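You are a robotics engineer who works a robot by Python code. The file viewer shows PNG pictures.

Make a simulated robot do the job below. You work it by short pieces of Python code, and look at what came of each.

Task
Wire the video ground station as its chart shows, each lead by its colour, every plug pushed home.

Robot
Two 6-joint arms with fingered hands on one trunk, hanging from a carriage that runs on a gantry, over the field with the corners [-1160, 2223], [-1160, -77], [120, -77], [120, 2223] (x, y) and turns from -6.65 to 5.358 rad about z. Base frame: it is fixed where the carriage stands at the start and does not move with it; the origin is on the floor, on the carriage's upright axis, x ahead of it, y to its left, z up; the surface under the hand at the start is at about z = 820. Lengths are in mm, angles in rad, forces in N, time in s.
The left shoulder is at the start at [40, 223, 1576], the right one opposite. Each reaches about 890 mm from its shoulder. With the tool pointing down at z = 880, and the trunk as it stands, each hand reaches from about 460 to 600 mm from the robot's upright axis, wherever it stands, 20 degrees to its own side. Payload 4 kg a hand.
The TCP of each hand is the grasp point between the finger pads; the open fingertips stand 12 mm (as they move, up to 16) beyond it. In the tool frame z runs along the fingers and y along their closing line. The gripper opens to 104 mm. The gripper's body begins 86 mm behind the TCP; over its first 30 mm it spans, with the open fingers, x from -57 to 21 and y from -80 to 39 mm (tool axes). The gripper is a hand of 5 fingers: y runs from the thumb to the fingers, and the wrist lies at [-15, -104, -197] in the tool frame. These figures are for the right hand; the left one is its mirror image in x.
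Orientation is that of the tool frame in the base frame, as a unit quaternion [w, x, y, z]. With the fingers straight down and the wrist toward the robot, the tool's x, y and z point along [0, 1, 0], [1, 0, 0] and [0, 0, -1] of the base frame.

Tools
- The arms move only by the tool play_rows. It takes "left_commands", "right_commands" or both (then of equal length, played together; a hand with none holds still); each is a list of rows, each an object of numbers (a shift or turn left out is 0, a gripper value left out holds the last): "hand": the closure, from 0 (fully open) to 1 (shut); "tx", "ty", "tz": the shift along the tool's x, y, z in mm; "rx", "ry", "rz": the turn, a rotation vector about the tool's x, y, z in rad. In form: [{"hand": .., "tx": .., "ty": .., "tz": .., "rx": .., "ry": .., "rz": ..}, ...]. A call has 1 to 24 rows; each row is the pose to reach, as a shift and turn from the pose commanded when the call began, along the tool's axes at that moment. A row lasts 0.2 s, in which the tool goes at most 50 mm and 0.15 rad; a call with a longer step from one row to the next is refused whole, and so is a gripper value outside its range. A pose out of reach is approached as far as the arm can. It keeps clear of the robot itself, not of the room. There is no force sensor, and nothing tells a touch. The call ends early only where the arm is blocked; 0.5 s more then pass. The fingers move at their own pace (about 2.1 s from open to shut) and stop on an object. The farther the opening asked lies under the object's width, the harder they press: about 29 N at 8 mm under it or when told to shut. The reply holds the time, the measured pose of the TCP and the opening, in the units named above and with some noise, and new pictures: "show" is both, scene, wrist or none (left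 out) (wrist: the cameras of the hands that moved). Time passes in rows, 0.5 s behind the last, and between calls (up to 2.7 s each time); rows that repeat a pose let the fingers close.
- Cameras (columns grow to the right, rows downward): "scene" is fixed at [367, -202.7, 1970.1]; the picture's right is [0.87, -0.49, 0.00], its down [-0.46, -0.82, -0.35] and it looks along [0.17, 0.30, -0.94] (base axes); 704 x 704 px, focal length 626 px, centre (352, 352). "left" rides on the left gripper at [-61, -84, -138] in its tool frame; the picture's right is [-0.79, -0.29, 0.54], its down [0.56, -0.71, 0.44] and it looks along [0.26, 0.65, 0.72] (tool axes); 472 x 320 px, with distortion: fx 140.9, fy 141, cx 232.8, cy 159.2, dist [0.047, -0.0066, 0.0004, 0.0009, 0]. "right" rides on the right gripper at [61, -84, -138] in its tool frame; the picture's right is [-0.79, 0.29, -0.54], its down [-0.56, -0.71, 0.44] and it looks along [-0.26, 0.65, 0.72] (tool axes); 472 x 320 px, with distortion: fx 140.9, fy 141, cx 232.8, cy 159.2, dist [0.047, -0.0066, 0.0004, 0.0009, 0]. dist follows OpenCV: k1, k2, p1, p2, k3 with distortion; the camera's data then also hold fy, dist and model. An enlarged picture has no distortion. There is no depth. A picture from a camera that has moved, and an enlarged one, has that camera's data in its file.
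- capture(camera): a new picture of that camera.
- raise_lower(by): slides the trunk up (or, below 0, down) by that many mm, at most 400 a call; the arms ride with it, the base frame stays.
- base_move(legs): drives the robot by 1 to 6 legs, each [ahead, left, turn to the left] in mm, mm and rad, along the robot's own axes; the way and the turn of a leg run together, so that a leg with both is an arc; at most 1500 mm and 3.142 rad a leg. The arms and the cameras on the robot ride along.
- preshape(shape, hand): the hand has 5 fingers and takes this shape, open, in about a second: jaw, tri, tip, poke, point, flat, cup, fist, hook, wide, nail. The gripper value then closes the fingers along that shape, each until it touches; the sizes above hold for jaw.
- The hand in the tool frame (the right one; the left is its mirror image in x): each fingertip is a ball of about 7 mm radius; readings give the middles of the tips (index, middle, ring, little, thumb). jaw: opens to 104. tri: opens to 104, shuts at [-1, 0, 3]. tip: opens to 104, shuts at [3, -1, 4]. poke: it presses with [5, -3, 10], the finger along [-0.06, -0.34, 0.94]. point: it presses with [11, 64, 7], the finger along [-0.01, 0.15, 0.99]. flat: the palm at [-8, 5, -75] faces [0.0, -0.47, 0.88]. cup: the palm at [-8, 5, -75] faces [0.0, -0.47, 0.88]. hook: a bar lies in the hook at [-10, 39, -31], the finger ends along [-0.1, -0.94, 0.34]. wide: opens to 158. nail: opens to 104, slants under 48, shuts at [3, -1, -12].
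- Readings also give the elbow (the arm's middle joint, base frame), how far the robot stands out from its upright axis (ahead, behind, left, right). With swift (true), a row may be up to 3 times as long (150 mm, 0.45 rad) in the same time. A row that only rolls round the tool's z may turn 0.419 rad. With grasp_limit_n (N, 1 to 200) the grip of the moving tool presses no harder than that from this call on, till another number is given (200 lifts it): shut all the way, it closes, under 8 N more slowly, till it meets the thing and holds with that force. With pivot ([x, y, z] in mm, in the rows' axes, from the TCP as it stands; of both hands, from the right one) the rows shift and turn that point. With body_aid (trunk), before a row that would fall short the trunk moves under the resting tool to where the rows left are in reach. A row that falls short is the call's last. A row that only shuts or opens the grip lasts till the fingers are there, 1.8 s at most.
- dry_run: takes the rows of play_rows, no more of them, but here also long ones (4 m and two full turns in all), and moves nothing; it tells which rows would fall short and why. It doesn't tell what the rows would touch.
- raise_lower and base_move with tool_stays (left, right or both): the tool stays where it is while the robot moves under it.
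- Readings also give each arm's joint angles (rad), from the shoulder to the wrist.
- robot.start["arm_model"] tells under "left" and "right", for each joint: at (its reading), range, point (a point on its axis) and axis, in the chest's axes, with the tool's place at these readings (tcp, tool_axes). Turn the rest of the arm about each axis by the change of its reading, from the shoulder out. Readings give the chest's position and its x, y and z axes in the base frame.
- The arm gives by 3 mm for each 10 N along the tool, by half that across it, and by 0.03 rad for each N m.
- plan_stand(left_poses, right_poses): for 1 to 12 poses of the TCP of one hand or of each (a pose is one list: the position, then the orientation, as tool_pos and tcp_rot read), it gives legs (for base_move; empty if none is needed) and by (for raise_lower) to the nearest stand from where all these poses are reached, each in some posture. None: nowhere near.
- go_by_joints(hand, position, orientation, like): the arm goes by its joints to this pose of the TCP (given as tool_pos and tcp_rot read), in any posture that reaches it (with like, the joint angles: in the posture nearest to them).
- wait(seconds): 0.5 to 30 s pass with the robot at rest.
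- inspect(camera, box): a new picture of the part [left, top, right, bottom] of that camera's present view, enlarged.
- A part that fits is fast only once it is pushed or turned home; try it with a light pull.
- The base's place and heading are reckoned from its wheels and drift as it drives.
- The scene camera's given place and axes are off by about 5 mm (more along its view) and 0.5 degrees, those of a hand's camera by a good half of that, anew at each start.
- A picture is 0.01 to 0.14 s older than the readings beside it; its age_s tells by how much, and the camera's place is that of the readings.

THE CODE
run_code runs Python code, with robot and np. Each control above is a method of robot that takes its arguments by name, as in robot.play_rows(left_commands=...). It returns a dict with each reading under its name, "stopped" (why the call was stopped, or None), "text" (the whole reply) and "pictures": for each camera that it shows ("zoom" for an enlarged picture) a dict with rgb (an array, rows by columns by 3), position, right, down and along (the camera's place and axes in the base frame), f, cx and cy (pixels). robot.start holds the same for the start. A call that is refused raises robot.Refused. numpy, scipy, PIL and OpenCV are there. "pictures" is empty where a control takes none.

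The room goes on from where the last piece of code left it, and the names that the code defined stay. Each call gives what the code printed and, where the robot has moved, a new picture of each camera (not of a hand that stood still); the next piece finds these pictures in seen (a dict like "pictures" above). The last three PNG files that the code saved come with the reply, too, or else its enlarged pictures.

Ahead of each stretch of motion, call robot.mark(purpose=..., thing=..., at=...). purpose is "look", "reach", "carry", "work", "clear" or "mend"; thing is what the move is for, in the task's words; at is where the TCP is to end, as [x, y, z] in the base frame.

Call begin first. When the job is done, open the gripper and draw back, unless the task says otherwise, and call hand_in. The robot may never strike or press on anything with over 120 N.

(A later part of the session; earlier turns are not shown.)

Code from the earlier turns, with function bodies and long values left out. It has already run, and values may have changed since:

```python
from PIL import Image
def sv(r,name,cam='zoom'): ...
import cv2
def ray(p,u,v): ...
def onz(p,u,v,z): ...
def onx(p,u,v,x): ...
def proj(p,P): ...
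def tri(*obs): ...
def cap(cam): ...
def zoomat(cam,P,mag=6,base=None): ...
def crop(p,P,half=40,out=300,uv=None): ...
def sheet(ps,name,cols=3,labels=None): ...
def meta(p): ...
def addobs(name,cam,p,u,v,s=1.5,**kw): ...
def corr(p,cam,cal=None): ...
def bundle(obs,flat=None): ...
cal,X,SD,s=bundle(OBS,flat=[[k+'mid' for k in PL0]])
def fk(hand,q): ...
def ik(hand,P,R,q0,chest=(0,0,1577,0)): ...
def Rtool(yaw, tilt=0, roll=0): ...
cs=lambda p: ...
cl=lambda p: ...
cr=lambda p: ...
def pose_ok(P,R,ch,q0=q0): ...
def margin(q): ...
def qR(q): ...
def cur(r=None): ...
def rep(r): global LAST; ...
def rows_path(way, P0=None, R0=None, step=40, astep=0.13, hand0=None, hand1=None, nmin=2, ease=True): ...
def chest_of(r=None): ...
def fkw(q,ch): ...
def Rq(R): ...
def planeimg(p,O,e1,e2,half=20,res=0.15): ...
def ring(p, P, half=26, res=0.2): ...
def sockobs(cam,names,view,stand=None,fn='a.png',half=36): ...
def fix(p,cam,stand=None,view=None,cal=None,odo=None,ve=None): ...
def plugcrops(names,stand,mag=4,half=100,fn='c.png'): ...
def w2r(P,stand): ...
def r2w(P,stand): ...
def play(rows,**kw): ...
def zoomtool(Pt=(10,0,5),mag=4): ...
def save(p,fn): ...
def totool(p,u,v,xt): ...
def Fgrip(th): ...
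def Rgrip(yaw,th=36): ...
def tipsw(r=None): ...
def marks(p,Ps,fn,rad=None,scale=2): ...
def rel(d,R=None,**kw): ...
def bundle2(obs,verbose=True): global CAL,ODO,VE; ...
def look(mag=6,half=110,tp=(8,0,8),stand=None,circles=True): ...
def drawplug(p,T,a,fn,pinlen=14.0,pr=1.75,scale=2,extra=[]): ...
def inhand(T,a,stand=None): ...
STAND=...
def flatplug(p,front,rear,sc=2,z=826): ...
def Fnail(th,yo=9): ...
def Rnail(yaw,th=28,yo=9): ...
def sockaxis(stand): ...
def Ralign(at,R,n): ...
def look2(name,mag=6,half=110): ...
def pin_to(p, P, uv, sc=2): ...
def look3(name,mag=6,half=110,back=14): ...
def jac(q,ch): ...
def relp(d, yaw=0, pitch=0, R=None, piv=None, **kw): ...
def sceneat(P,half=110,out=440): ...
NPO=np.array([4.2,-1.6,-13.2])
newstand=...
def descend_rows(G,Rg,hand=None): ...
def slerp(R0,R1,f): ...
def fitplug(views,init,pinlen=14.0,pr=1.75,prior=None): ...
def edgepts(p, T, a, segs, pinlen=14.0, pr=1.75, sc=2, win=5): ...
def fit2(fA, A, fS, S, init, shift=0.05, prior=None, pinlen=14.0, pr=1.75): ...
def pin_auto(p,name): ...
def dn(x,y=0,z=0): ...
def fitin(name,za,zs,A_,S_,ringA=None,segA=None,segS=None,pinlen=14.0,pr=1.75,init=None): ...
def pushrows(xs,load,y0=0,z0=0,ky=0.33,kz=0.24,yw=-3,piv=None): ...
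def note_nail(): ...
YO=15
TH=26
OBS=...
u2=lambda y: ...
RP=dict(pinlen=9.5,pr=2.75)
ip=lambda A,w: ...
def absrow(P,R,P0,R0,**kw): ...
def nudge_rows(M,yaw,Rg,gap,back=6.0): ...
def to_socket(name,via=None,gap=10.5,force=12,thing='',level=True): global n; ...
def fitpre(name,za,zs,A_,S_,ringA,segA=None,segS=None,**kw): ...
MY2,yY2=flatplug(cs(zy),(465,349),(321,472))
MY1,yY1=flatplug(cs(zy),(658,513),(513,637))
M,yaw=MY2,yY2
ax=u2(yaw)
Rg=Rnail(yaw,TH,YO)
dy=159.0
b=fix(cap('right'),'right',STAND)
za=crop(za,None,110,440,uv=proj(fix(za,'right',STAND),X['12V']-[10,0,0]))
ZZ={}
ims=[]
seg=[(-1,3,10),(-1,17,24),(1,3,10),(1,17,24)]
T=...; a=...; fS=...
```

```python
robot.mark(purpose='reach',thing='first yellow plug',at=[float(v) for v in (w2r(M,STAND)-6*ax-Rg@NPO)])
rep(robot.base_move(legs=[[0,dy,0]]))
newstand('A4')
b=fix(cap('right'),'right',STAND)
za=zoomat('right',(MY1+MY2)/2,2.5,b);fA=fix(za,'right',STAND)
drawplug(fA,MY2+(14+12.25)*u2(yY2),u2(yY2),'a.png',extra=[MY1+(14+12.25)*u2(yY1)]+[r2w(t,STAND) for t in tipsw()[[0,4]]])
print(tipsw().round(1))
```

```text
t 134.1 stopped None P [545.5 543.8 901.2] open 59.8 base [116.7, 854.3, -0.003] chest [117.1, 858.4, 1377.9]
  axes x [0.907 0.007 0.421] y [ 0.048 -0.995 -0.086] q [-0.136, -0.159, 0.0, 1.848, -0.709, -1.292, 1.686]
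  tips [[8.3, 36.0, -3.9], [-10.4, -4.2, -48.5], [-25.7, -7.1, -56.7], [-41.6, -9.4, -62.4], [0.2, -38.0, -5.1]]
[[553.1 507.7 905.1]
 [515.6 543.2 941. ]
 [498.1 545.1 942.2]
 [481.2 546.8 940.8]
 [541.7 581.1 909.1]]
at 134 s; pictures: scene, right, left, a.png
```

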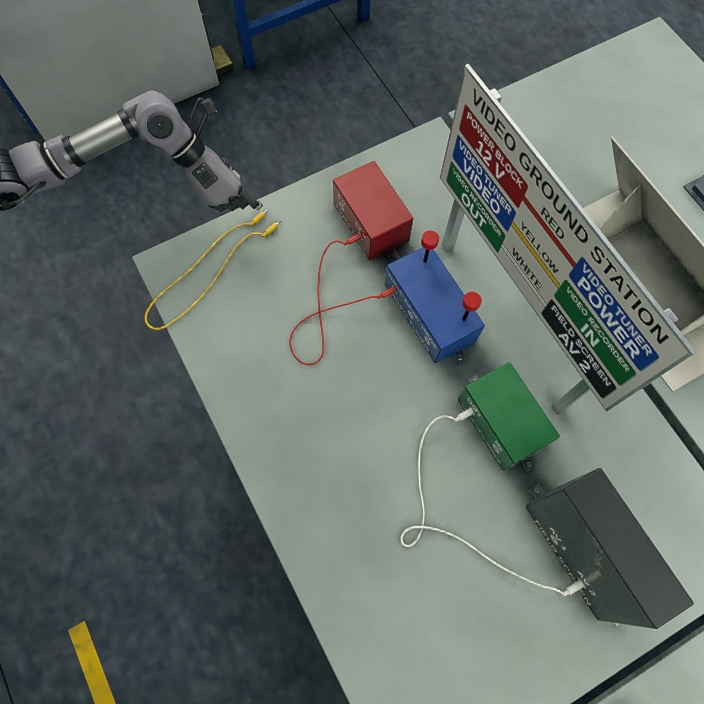

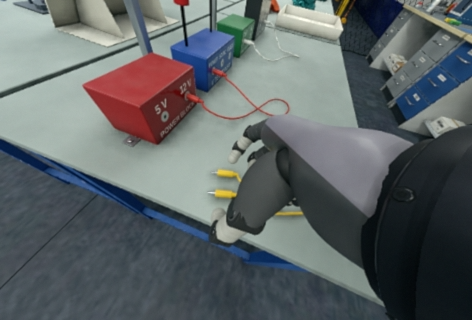

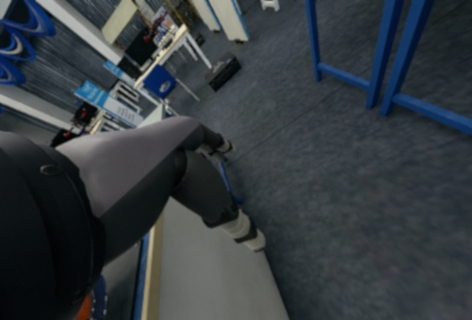

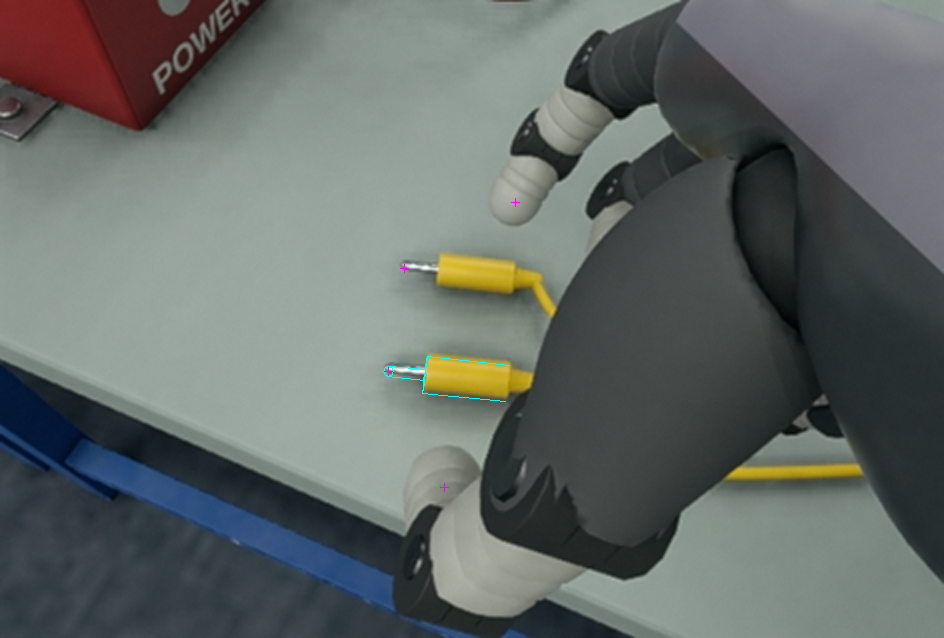

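```python
za=zoomat('right',(MY1+MY2)/2+[6,0,0],6,b);fA=fix(za,'right',STAND)
drawplug(fA,MY2+(14+12.25)*u2(yY2),u2(yY2),'a.png',extra=[MY1+(14+12.25)*u2(yY1)])
rows=nudge_rows(MY2,yY2,Rg,39.5)
print(robot.dry_run(right_commands=rows)['text'])
```

```text
every row is in reach
right fingertips at the last pose, as now bent (base frame): [[557.0, 488.0, 816.0], [520.0, 523.0, 851.0], [502.0, 525.0, 852.0], [484.0, 528.0, 850.0], [545.0, 562.0, 819.0]]
at 134 s; pictures: scene, a.png
```

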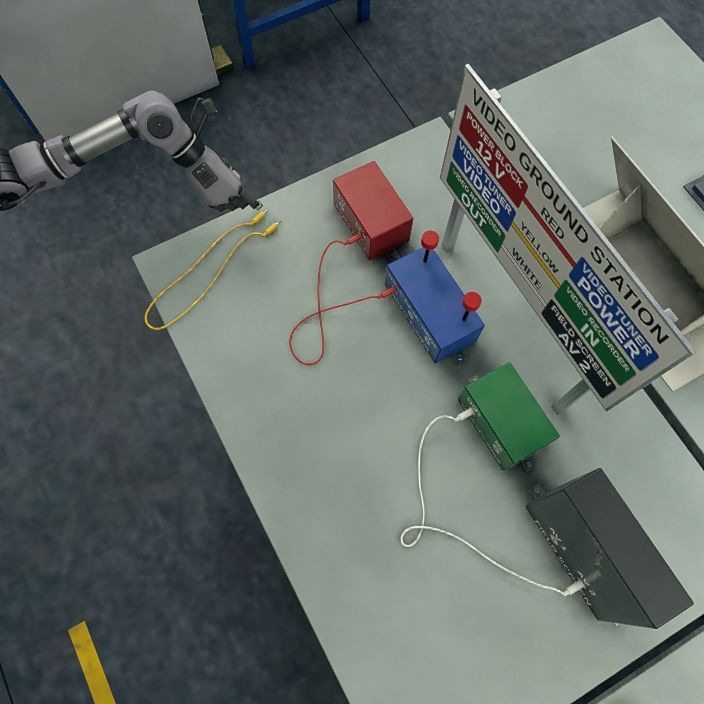

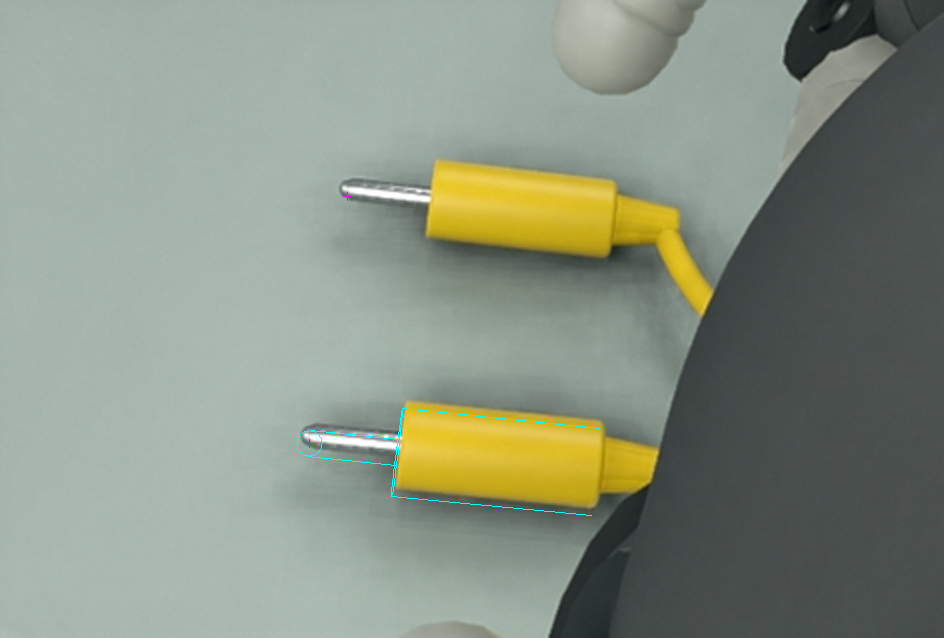

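```python
Mh,yh=flatplug(fA,(401,446),(600,464))
M=0.3*MY2+0.7*Mh;yaw=(yh+yY2)/2;ax=u2(yaw);Rg=Rnail(yaw,TH,YO)
rows=nudge_rows(M,yaw,Rg,39.5,back=5.5)
play(rows)
print(tipsw()[[0,4]].round(1),w2r(M,STAND))
za,zs=look(4,160,(4,0,-8),circles=False)
```

```text
mid [552.9 524.7 826. ] yaw 17.6 len 28.1
t 137.6 stopped None P [549.8 523.3 811.5] open 19.7 base [115.3, 859.3, -0.0] chest [117.3, 858.7, 1377.8]
  axes x [0.905 0.009 0.425] y [ 0.053 -0.994 -0.092] q [-0.138, -0.059, 0.0, 1.559, -0.684, -1.066, 1.894]
  tips [[8.0, 9.8, -15.8], [-10.7, -4.2, -49.1], [-26.0, -7.1, -58.0], [-40.9, -9.7, -62.8], [0.9, -13.4, -15.7]]
[[550.9 511.9 828.2]
 [543.3 535.  827.3]] [552.581 526.617 826.   ]
at 138 s; pictures: scene, right, a.png, b.png
```

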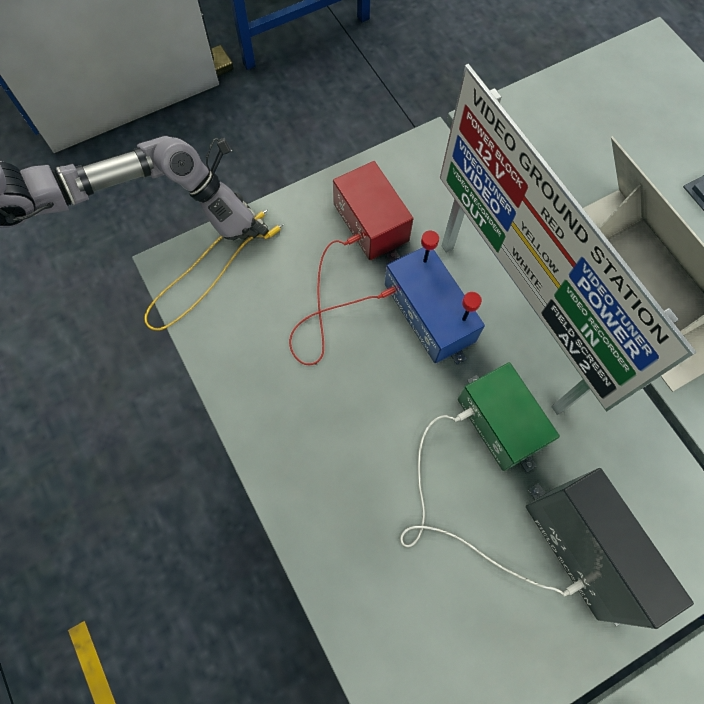

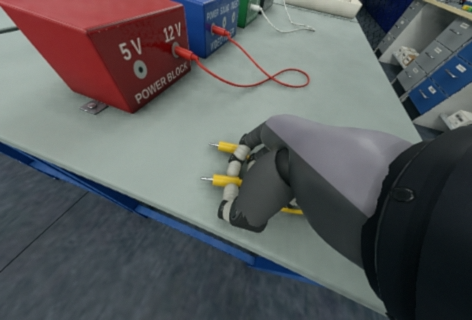

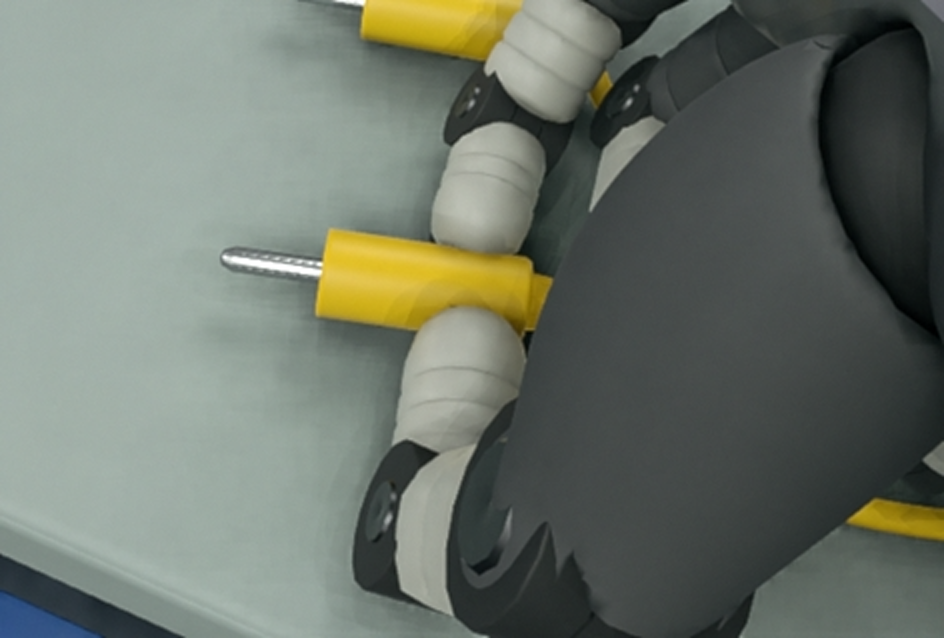

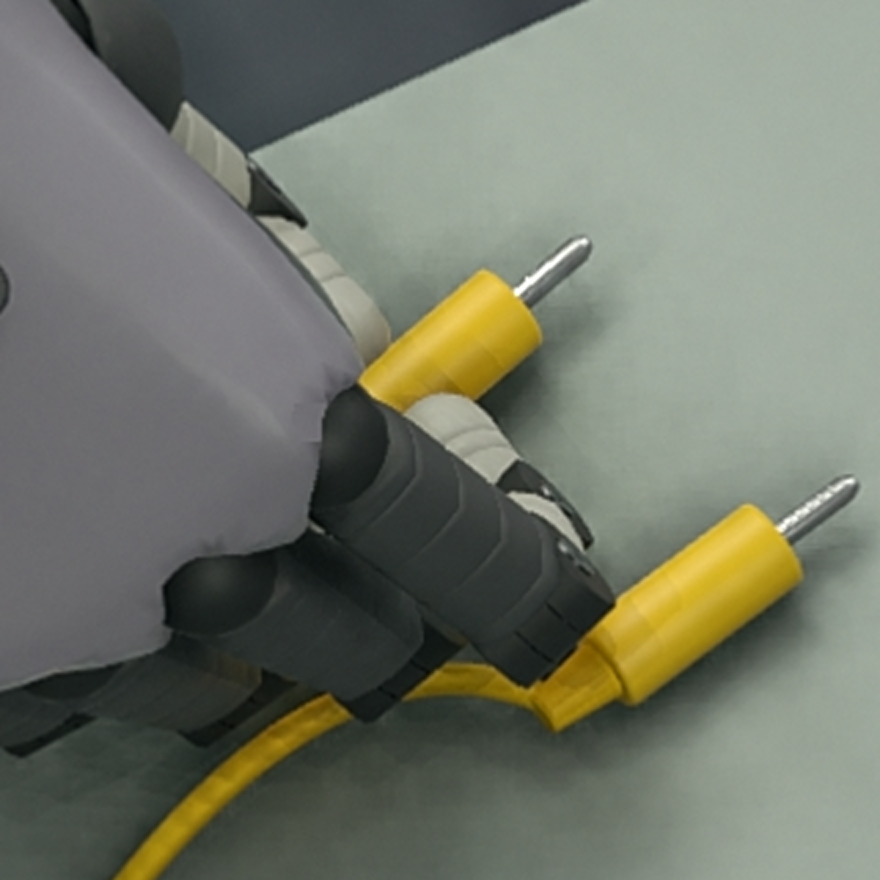

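```python
play([dict(hand=1.0)],grasp_limit_n=5)
P,R=cur()
robot.mark(purpose='carry',thing='first yellow plug',at=[float(P[0]),float(P[1]),float(P[2]+40)])
play([rel([0,0,z],hand=1.0) for z in (5,13,21,30,40)],grasp_limit_n=5)
za,zs=look(6,110,(10,-3,-8))
```

```text
t 139.4 stopped None P [550.  524.5 813.3] open 10.4 base [115.3, 859.3, -0.0] chest [117.3, 858.6, 1377.9]
  axes x [0.904 0.012 0.427] y [ 0.058 -0.994 -0.094] q [-0.138, -0.059, 0.0, 1.564, -0.682, -1.07, 1.89]
  tips [[7.4, 8.4, -13.1], [-10.0, -4.2, -52.9], [-26.3, -7.7, -60.8], [-42.4, -9.5, -66.3], [0.8, -13.7, -14.0]]
t 141.0 stopped None P [549.4 526.  852.5] open 7.9 base [115.3, 859.3, -0.0] chest [117.1, 858.7, 1377.9]
  axes x [0.905 0.013 0.425] y [ 0.058 -0.994 -0.094] q [-0.143, -0.073, 0.0, 1.698, -0.654, -1.171, 1.799]
  tips [[7.2, 8.8, -11.8], [-10.4, -3.6, -54.1], [-26.8, -6.2, -61.6], [-41.4, -7.7, -66.6], [0.2, -14.3, -13.4]]
at 141 s; pictures: scene, right, a.png, b.png
```

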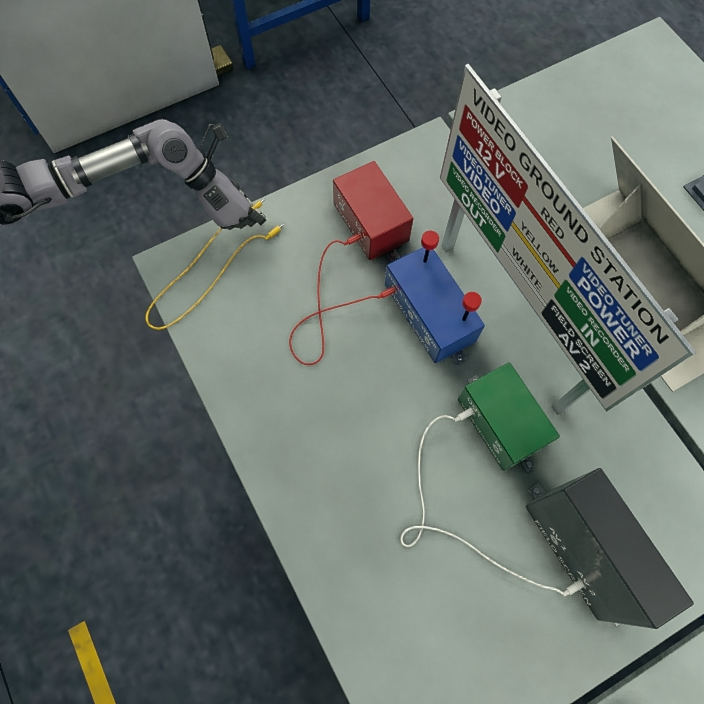

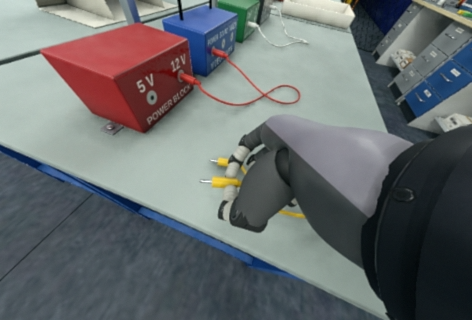

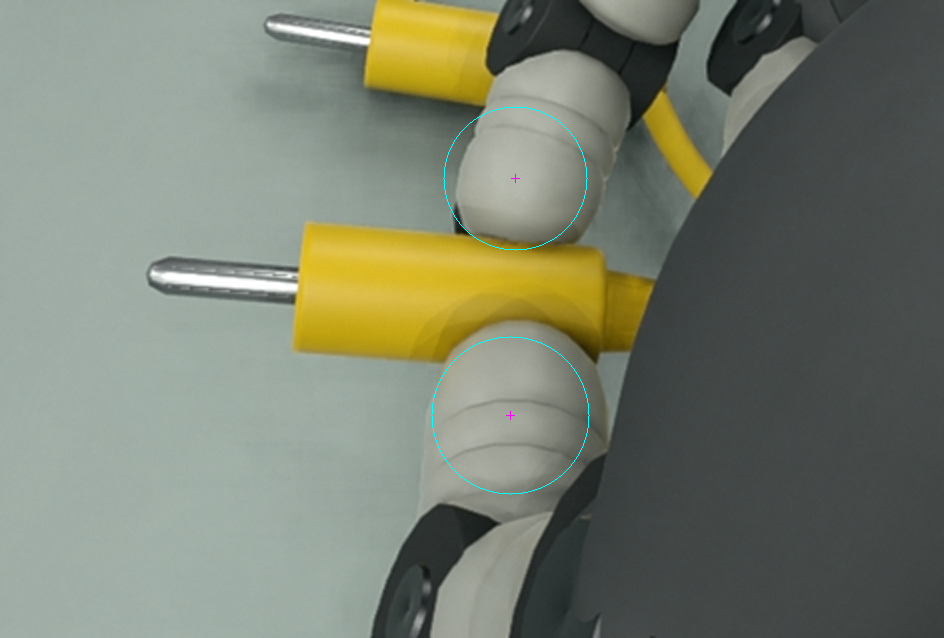

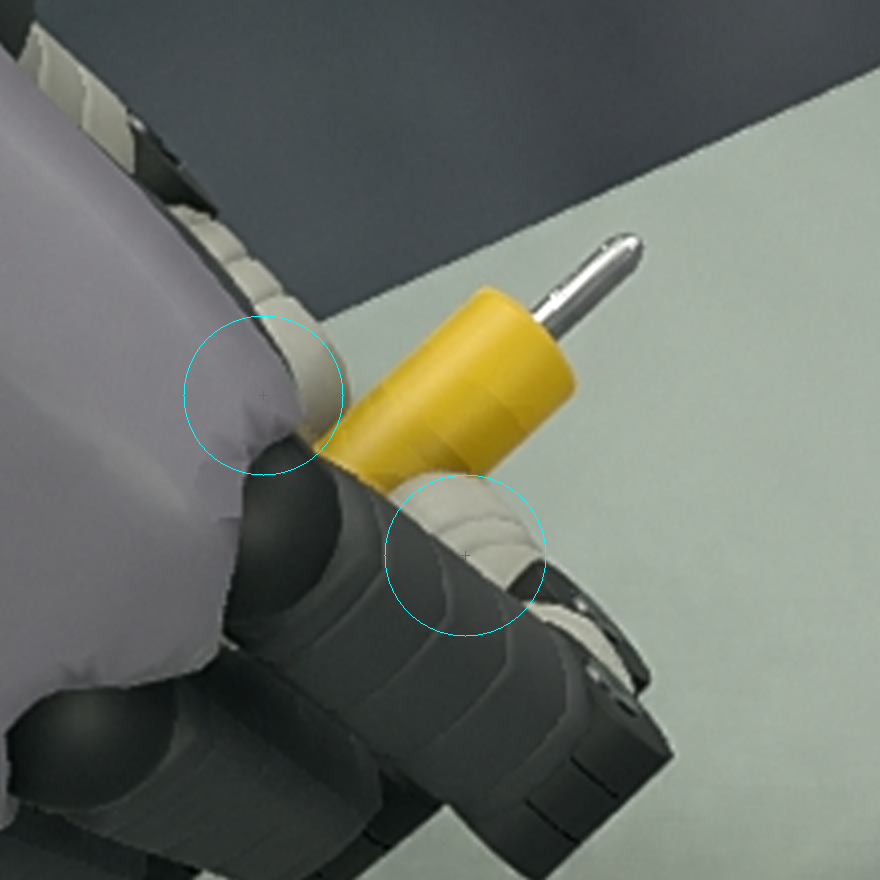

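```python
fA=fix(za,'right',STAND);fS=cs(zs)
A_={'tip':[(166,275)],'rim':[(298,287)],'edge':[(308,223),(450,233),(590,246),(297,351),(435,361)]}
S_={'tip':[(624,252)],'rim':[(541,325)],'edge':[(480,288),(330,432),(570,398),(495,467)]}
T,a=fit2(fA,A_,fS,S_,[578,533,866,np.radians(17),0],shift=0.3)
Tt,at=inhand(T,a)
P,R=cur();n=sockaxis(STAND);Ri=Ralign(at,R,n)
Pc=np.array([555,398,935.])
way=[(P+[0,-22,48],slerp(R,Ri,0.3)),(Pc,Ri)]
rows=rows_path(way,step=26,astep=0.13,hand1=1.0)
dr=robot.dry_run(right_commands=rows)['text'];print(len(rows),dr)
if 'every row' in dr and abs(np.degrees(np.arcsin(a[2])))<8:
    robot.mark(purpose='carry',thing='first yellow plug to VIDEO',at=[665.0,98.0,855.0])
    play(rows,grasp_limit_n=12)
    rep(robot.base_move(legs=[[0,-300,0]]))
    newstand('A5')
    ob=sockobs('right',['SOUND','VIDEO','IN'],'v_A5',STAND)
```

```text
fit rms 0.09 tip [577.7 536.4 863.6] yaw,pitch [19.7  1.4] scene shift [-0.1  0.4] sd [0.2 0.2 0.4 0.2 0.4]
index behind tip 31.7 offset (world axes) [  4.  -11.3   2.6]
thumb behind tip 31.9 offset (world axes) [-4.2 11.5  3.2]
tool [ 30.1 -11.4   3.1] [ 0.867 -0.283  0.411]
8 every row is in reach
right fingertips at the last pose, as now bent (base frame): [[554.0, 386.0, 947.0], [525.0, 405.0, 980.0], [508.0, 412.0, 979.0], [494.0, 419.0, 979.0], [555.0, 410.0, 948.0]]
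t 143.2 stopped None P [555.2 396.2 934.7] open 6.3 base [115.3, 859.3, -0.0] chest [117.1, 858.8, 1377.9]
  axes x [ 0.867 -0.292  0.405] y [-0.284 -0.955 -0.08 ] q [0.002, 0.25, 0.0, 1.785, -0.41, -1.609, 1.986]
  tips [[7.2, 8.4, -11.0], [-9.5, -3.0, -58.2], [-27.1, -5.2, -65.4], [-43.5, -7.4, -71.1], [1.0, -13.4, -13.1]]
t 145.5 stopped None P [555.9  95.5 933.8] open 6.3 base [116.3, 555.3, 0.003] chest [116.9, 557.1, 1376.9]
  axes x [ 0.867 -0.292  0.405] y [-0.284 -0.955 -0.08 ] q [0.0, 0.248, 0.0, 1.784, -0.414, -1.609, 1.984]
  tips [[7.2, 8.4, -11.0], [-9.5, -3.0, -58.2], [-26.9, -4.0, -65.0], [-43.5, -7.4, -71.1], [1.0, -13.4, -13.1]]
SOUND [0.  1.  3.5] [9.97, 9.98]
VIDEO [0.  1.7 3.3] [9.9, 9.97]
IN [0.  3.3 2.7] [10.2, 10.04]
at 146 s; pictures: scene, right, left, a.png
```

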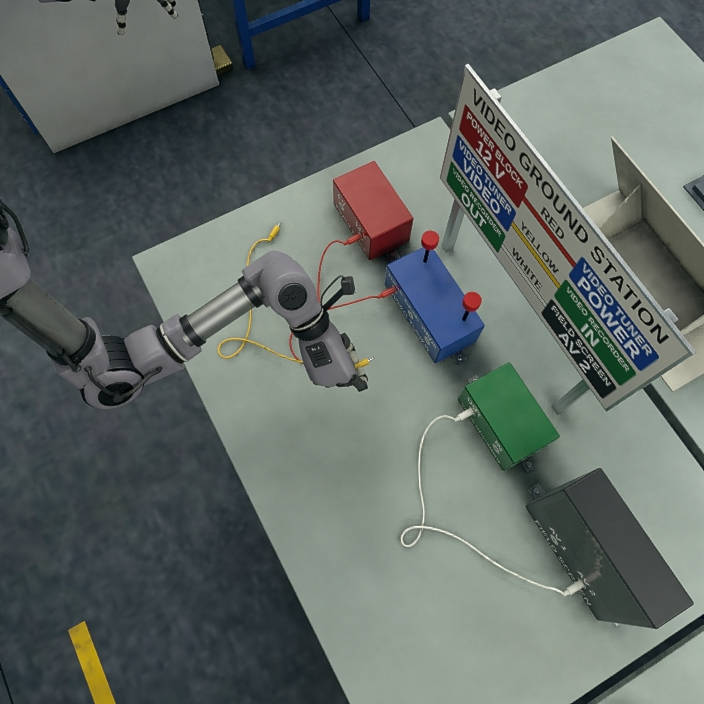

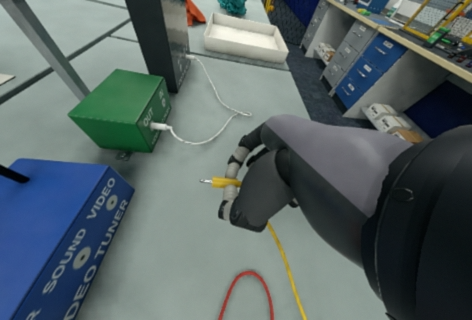

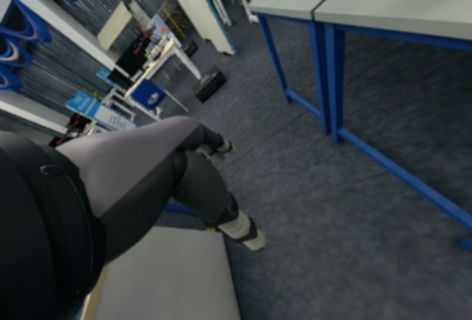

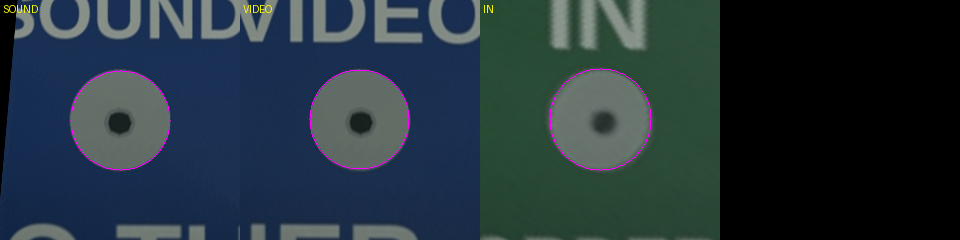

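```python
OBS+=ob;bundle2(OBS)
r=to_socket('VIDEO',via=[([605,97,890],0.6)],gap=11,force=14,thing='first yellow plug to VIDEO')
za,zs=look2('VIDEO')
```

```text
rms 0.4 bad [] tool [-0.3  0.2  0.7  0.3  1.2  0.2 -0.8 -0.4]
CAL {'scene': array([  1.6,   0.8, -13.9,  -2.9,   3.7,  -5.6]), 'left': array([-3.2,  2.9, -1.7, -1.8, -0.4, -0.2]), 'right': array([ 3.6,  3.8,  0.2, -1.4,  0. ,  5.3])} sd right [0.4 0.5 0.6 1.1 2.1 2.5]
ODO {'A1': array([-0.9, -2. , -0.1]), 'A2': array([ 1.8, -0.3, -1.6]), 'A3': array([ 0.5, -1.5,  1.5]), 'A5': array([-2.3, -4. ,  2.2]), 'B1': array([-1.6, -2.3, -1.1]), 'C1': array([ 0. ,  0.6, -7.1])}
8 every row is in reach
right fingertips at the last pose, as now bent (base frame): [[667.0, 92.0, 869.0], [636.0, 109.0, 905.0], [619.0, 116.0, 904.0], [604.0, 123.0, 903.0], [667.0, 114.0, 869.0]]
t 147.5 stopped None P [669.  101.1 856.8] open 5.6 base [116.2, 554.8, 0.003] chest [117.0, 556.8, 1376.9]
  axes x [ 0.867 -0.292  0.405] y [-0.284 -0.955 -0.08 ] q [0.344, 0.138, 0.0, 1.101, -0.545, -1.278, 2.098]
  tips [[7.2, 8.4, -11.0], [-10.0, -1.9, -57.7], [-26.6, -5.2, -66.3], [-43.1, -6.4, -71.3], [1.0, -13.4, -13.1]]
expect tip [404. 315.] socket [287. 310.]
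expect tip [505. 407.] socket [621. 360.]
at 147 s; pictures: scene, right, a.png, b.png
```

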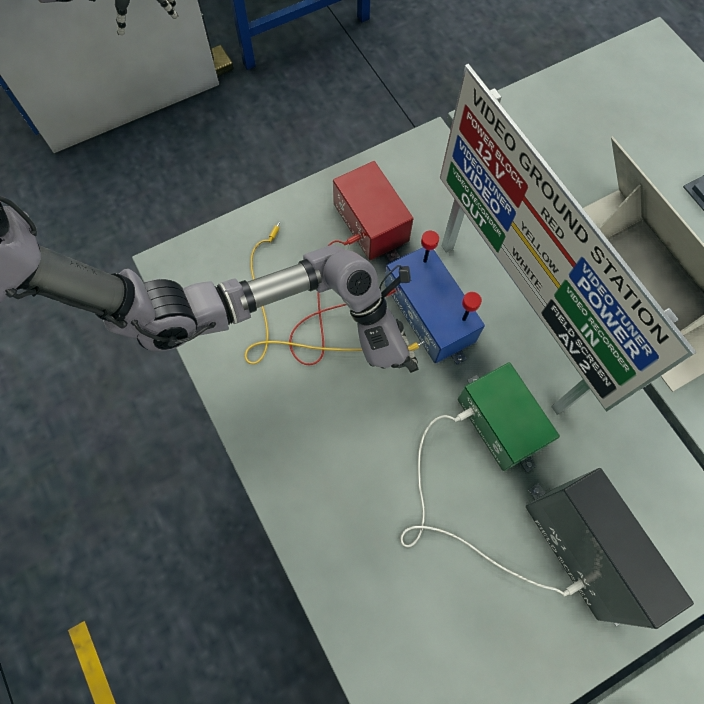

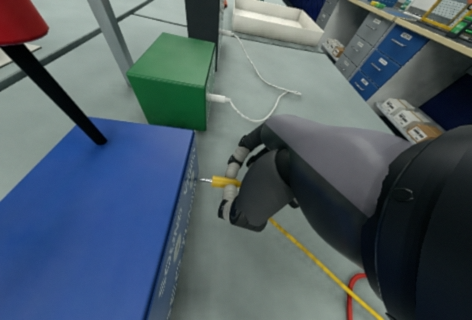

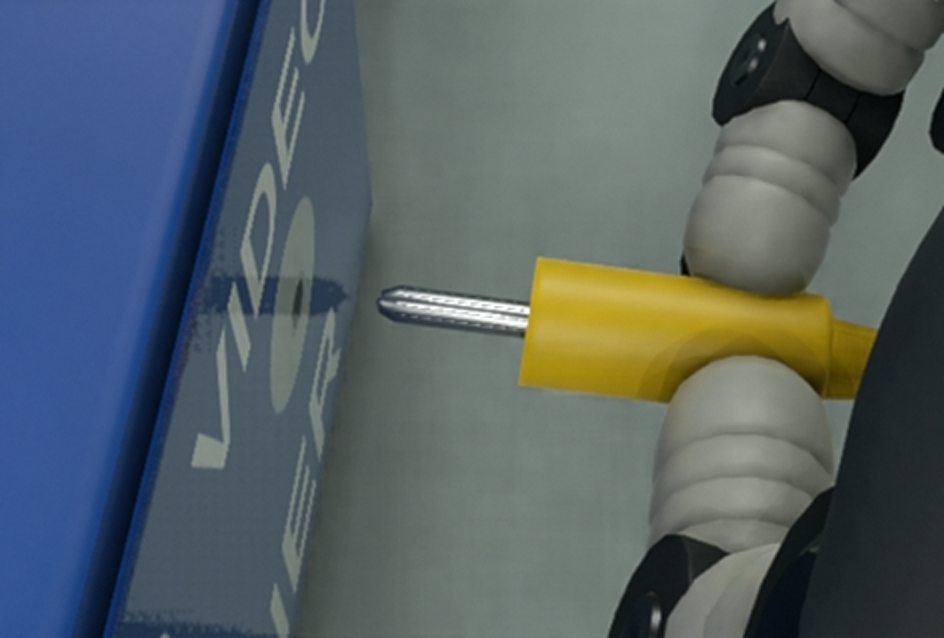

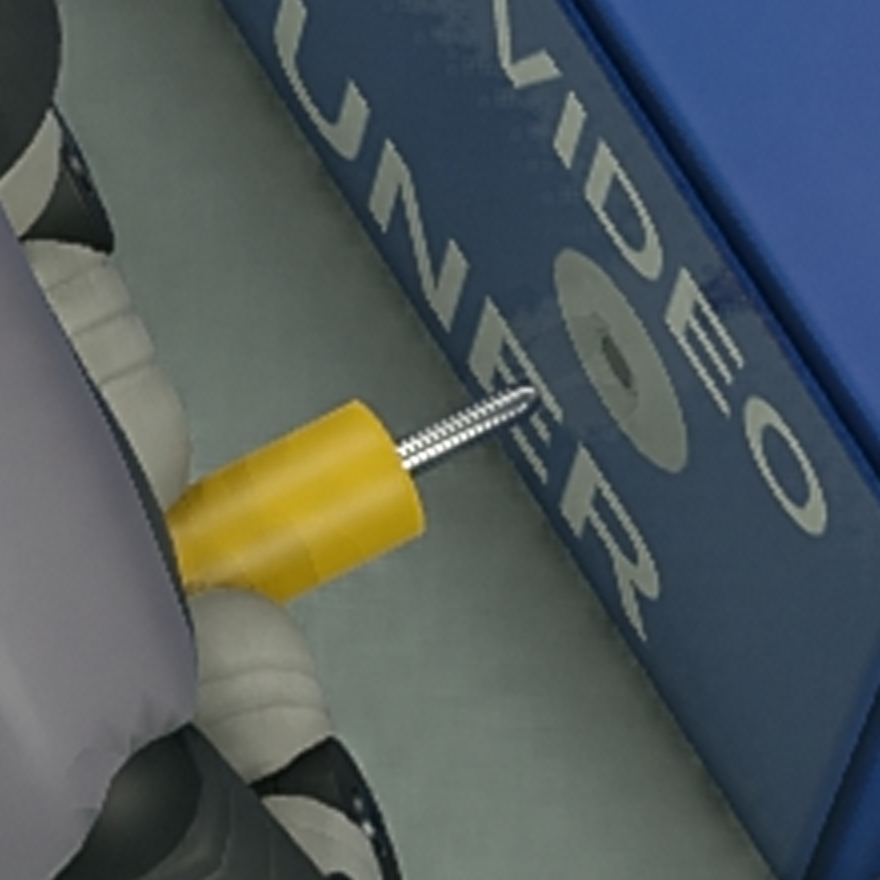

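```python
A_={'tip':[(396,303)],'rim':[(528,321)],'edge':[(542,257),(680,275),(820,295),(523,385),(660,402)]}
S_={'tip':[(521,404)],'rim':[(404,464)],'edge':[(350,402),(200,482),(415,538),(295,599)]}
T,a,h=fitpre('VIDEO',za,zs,A_,S_,(292,304),segA=[(-1,1,5),(-1,8,12),(1,1,5),(1,8,12)],segS=[(-1,1,6),(-1,10,15),(1,1,4),(1,7,11)])
```

```text
view shift [ 0.33  0.56 -0.21]
ring at [620.4 359.7] [ 9.91 10.23]
view shift [-0.01 -0.06 -0.02]
fit rms 0.07 tip [699.5  99.9 867.4] yaw,pitch [-1.7  2.4] scene shift [-0.  0.] sd [0.1 0.1 0.2 0.3 0.6]
fit rms 0.23 tip [699.5 100.  867.5] yaw,pitch [-1.4  2.3] scene shift [0.  0.1] sd [0.1 0.1 0.2 0.2 0.6]
tip - socket [-9.69  0.22  2.52]
index behind tip 32.0 offset (world axes) [ -0.4 -12.1   2.9]
thumb behind tip 32.7 offset (world axes) [ 0.1 10.6  4.1]
tool [ 31.4 -11.4   3.3] [ 0.89  -0.261  0.375]
at 147 s; pictures: a.png, b.png
```

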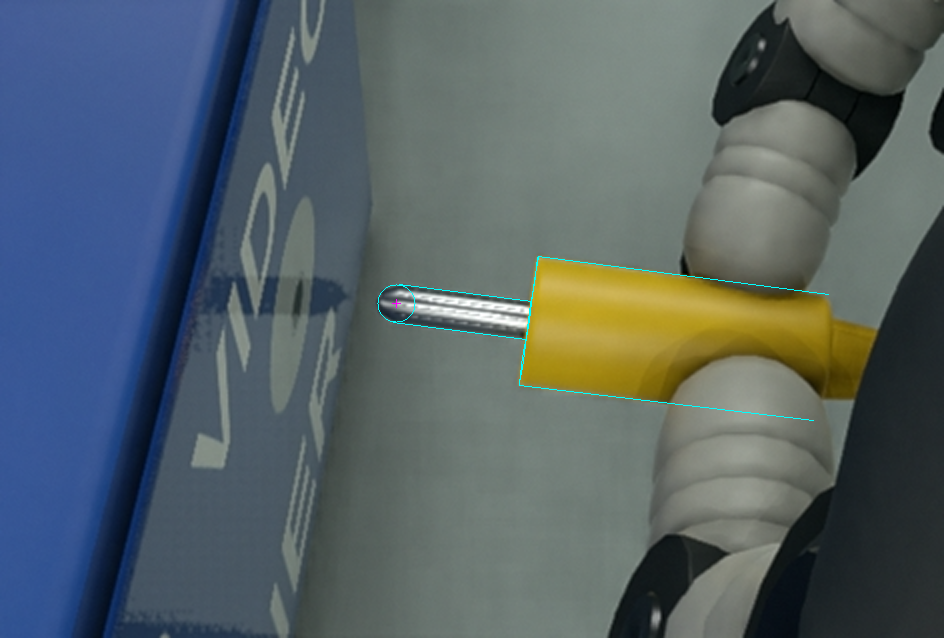

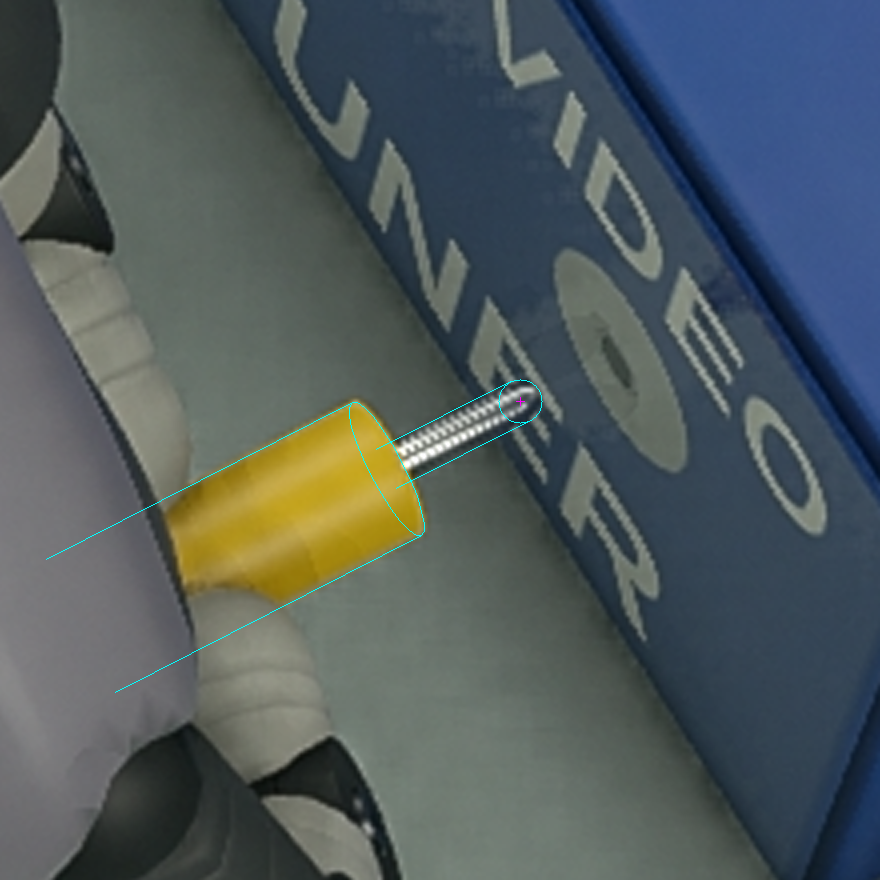

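```python
Tt,at=h;P,R=cur()
robot.mark(purpose='work',thing='first yellow plug into VIDEO',at=[float(P[0]+22),float(P[1]),float(P[2]-2)])
rows=[relp(dn(x,y,z),yw,pt,piv=Tt,hand=1.0) for x,y,z,yw,pt in[(2,-0.15,-1.7,0.9,-1.4),(5,-0.2,-2.5,1.3,-2.0),(8.5,-0.2,-2.5,1.3,-2.0),(12,-0.2,-2.5,1.3,-2.0)]]
play(rows,grasp_limit_n=16)
za,zs=look3('VIDEO')
```

```text
t 148.5 stopped None P [679.   99.9 854.8] open 6.1 base [116.3, 554.8, 0.003] chest [116.9, 556.8, 1376.9]
  axes x [ 0.886 -0.278  0.372] y [-0.27  -0.96  -0.076] q [0.398, 0.138, 0.0, 1.021, -0.541, -1.271, 2.068]
  tips [[7.2, 8.4, -11.0], [-10.0, -1.9, -57.7], [-26.6, -5.2, -66.3], [-43.1, -6.4, -71.3], [1.0, -13.4, -13.1]]
socket [313. 300.] 10mm out [425. 313.]
socket [589. 362.] 10mm out [483. 418.]
at 148 s; pictures: scene, right, a.png, b.png
```

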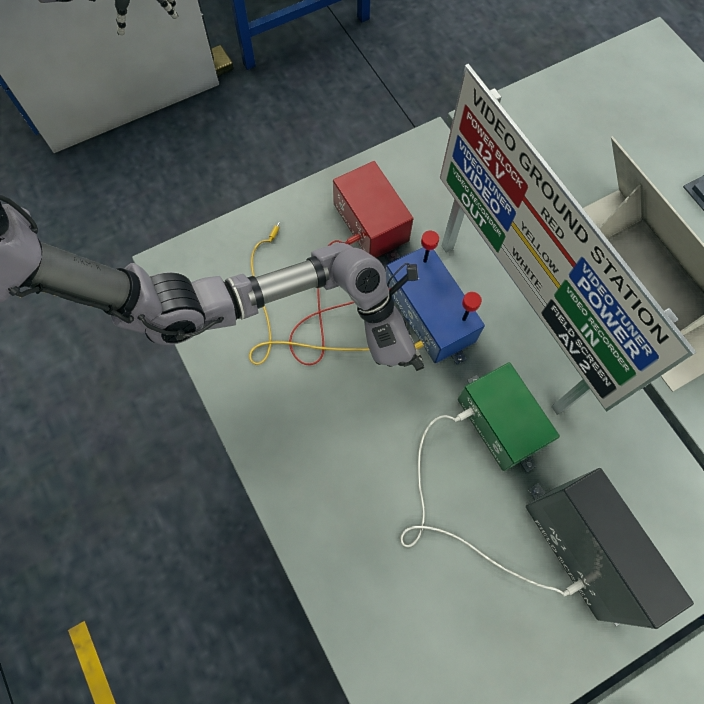

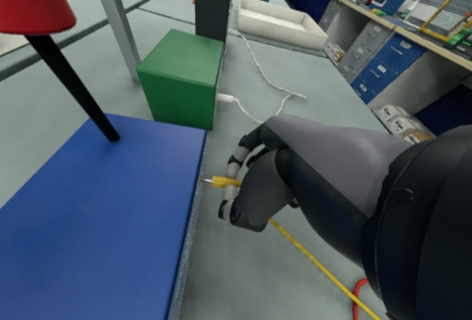

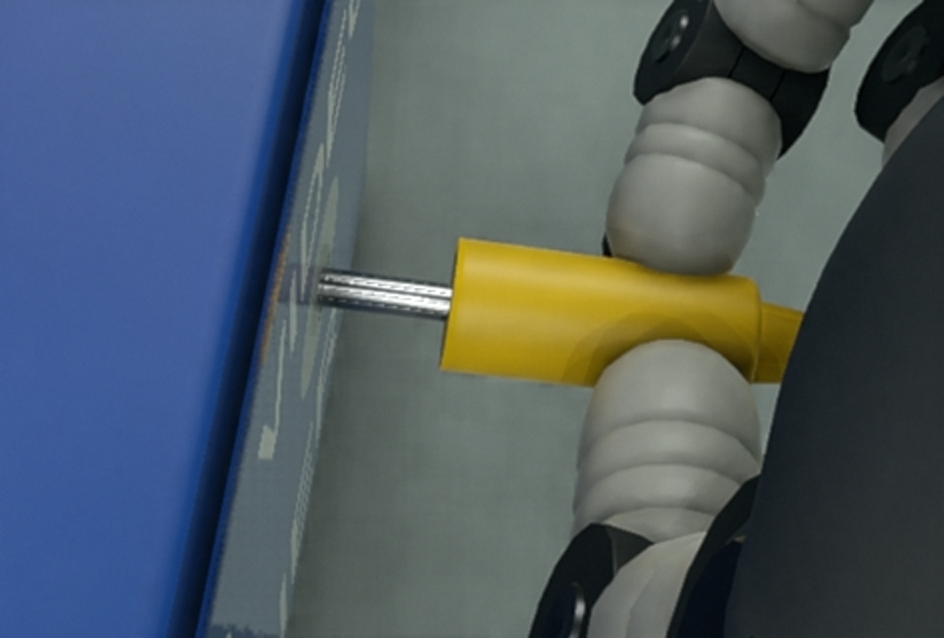

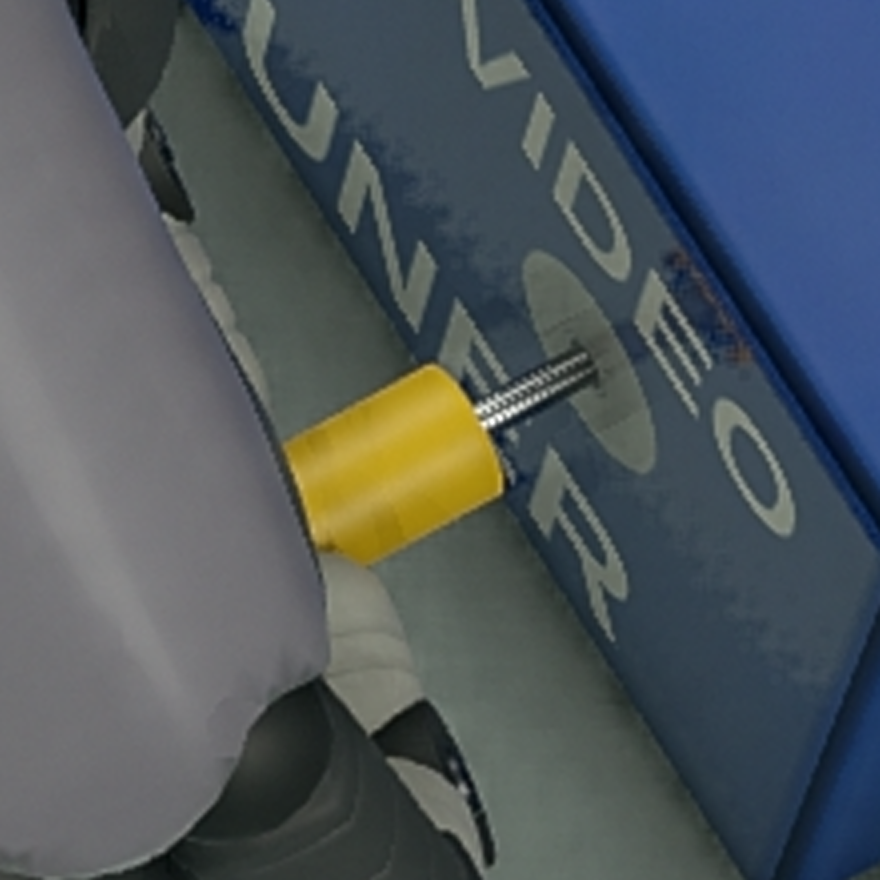

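```python
A_={'rim':[(446,304)],'edge':[(463,238),(600,256),(750,278),(446,370),(585,386)]}
S_={'rim':[(482,426)],'edge':[(425,365),(295,437),(495,497),(380,560)]}
T,a,h=fitin('VIDEO',za,zs,A_,S_,ringA=(319,287),segA=[(-1,1,5),(-1,8,12),(1,1,5),(1,8,12)],segS=[(-1,1,5),(-1,8,12),(1,1,4),(1,7,11)])
```

```text
view shift [ 0.32  1.1  -0.5 ]
fit rms 0.06 tip [709.7  99.8 865.5] yaw,pitch [0.3 3. ] scene shift [0. 0.] sd [0.1 0.1 0.3 0.4 0.8]
fit rms 0.15 tip [709.7  99.7 865.1] yaw,pitch [0.3 2. ] scene shift [0.1 0.1] sd [0.1 0.1 0.3 0.3 0.7]
tip - socket [ 0.53 -0.06  0.13] front - socket [-11.72  -0.12  -0.29] rear grip - socket [-30.7   -0.23  -0.94]
index behind tip 32.0 offset (world axes) [ -0.1 -12.1   3.1]
thumb behind tip 32.3 offset (world axes) [-0.2 10.6  4.4]
tool [ 31.5 -11.8   2.5] [ 0.897 -0.275  0.346]
at 148 s; pictures: a.png, b.png
```

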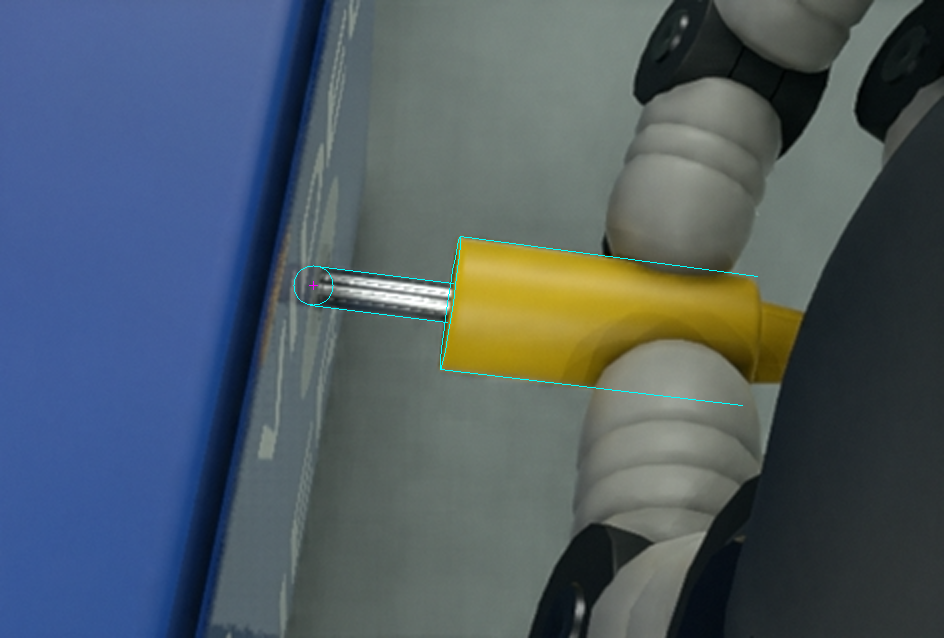

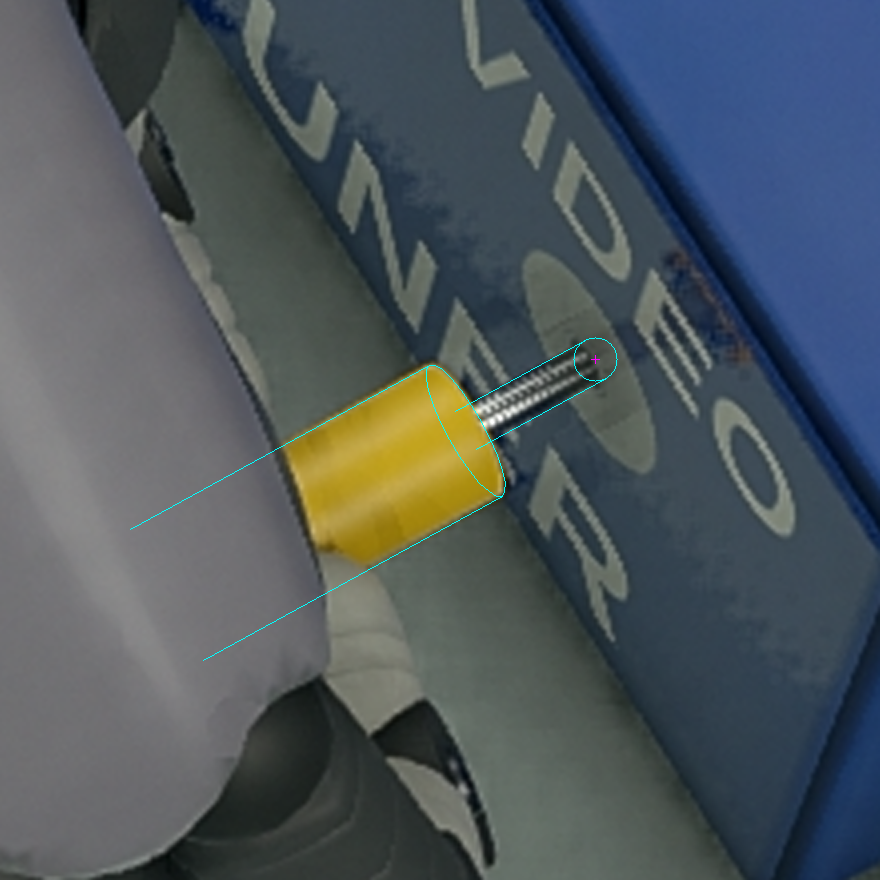

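```python
Tt,at=h;P,R=cur();PMg=Tt-32*at+R.T@np.array([0,0,1.5])
robot.mark(purpose='work',thing='push first yellow plug home in VIDEO',at=[float(P[0]+13),float(P[1]),float(P[2]+1)])
rows=pushrows([1,3,5,7,9,11,13,15,17,18,18],4.2,0.1,1.5,ky=0.45,kz=0.28,yw=-1.5,piv=PMg)
play(rows,grasp_limit_n=26)
za,zs=look3('VIDEO')
```

```text
t 150.8 stopped None P [689.6  99.9 855.6] open 4.2 base [116.2, 554.8, 0.003] chest [113.7, 555.1, 1377.8]
  axes x [ 0.88  -0.301  0.368] y [-0.296 -0.952 -0.072] q [0.463, 0.129, 0.0, 0.927, -0.56, -1.265, 2.105]
  tips [[6.3, 6.0, -11.8], [-10.0, -1.9, -57.7], [-26.6, -5.2, -66.3], [-43.1, -6.4, -71.3], [-1.8, -9.9, -13.9]]
socket [323. 308.] 10mm out [430. 318.]
socket [589. 362.] 10mm out [483. 418.]
at 151 s; pictures: scene, right, a.png, b.png
```

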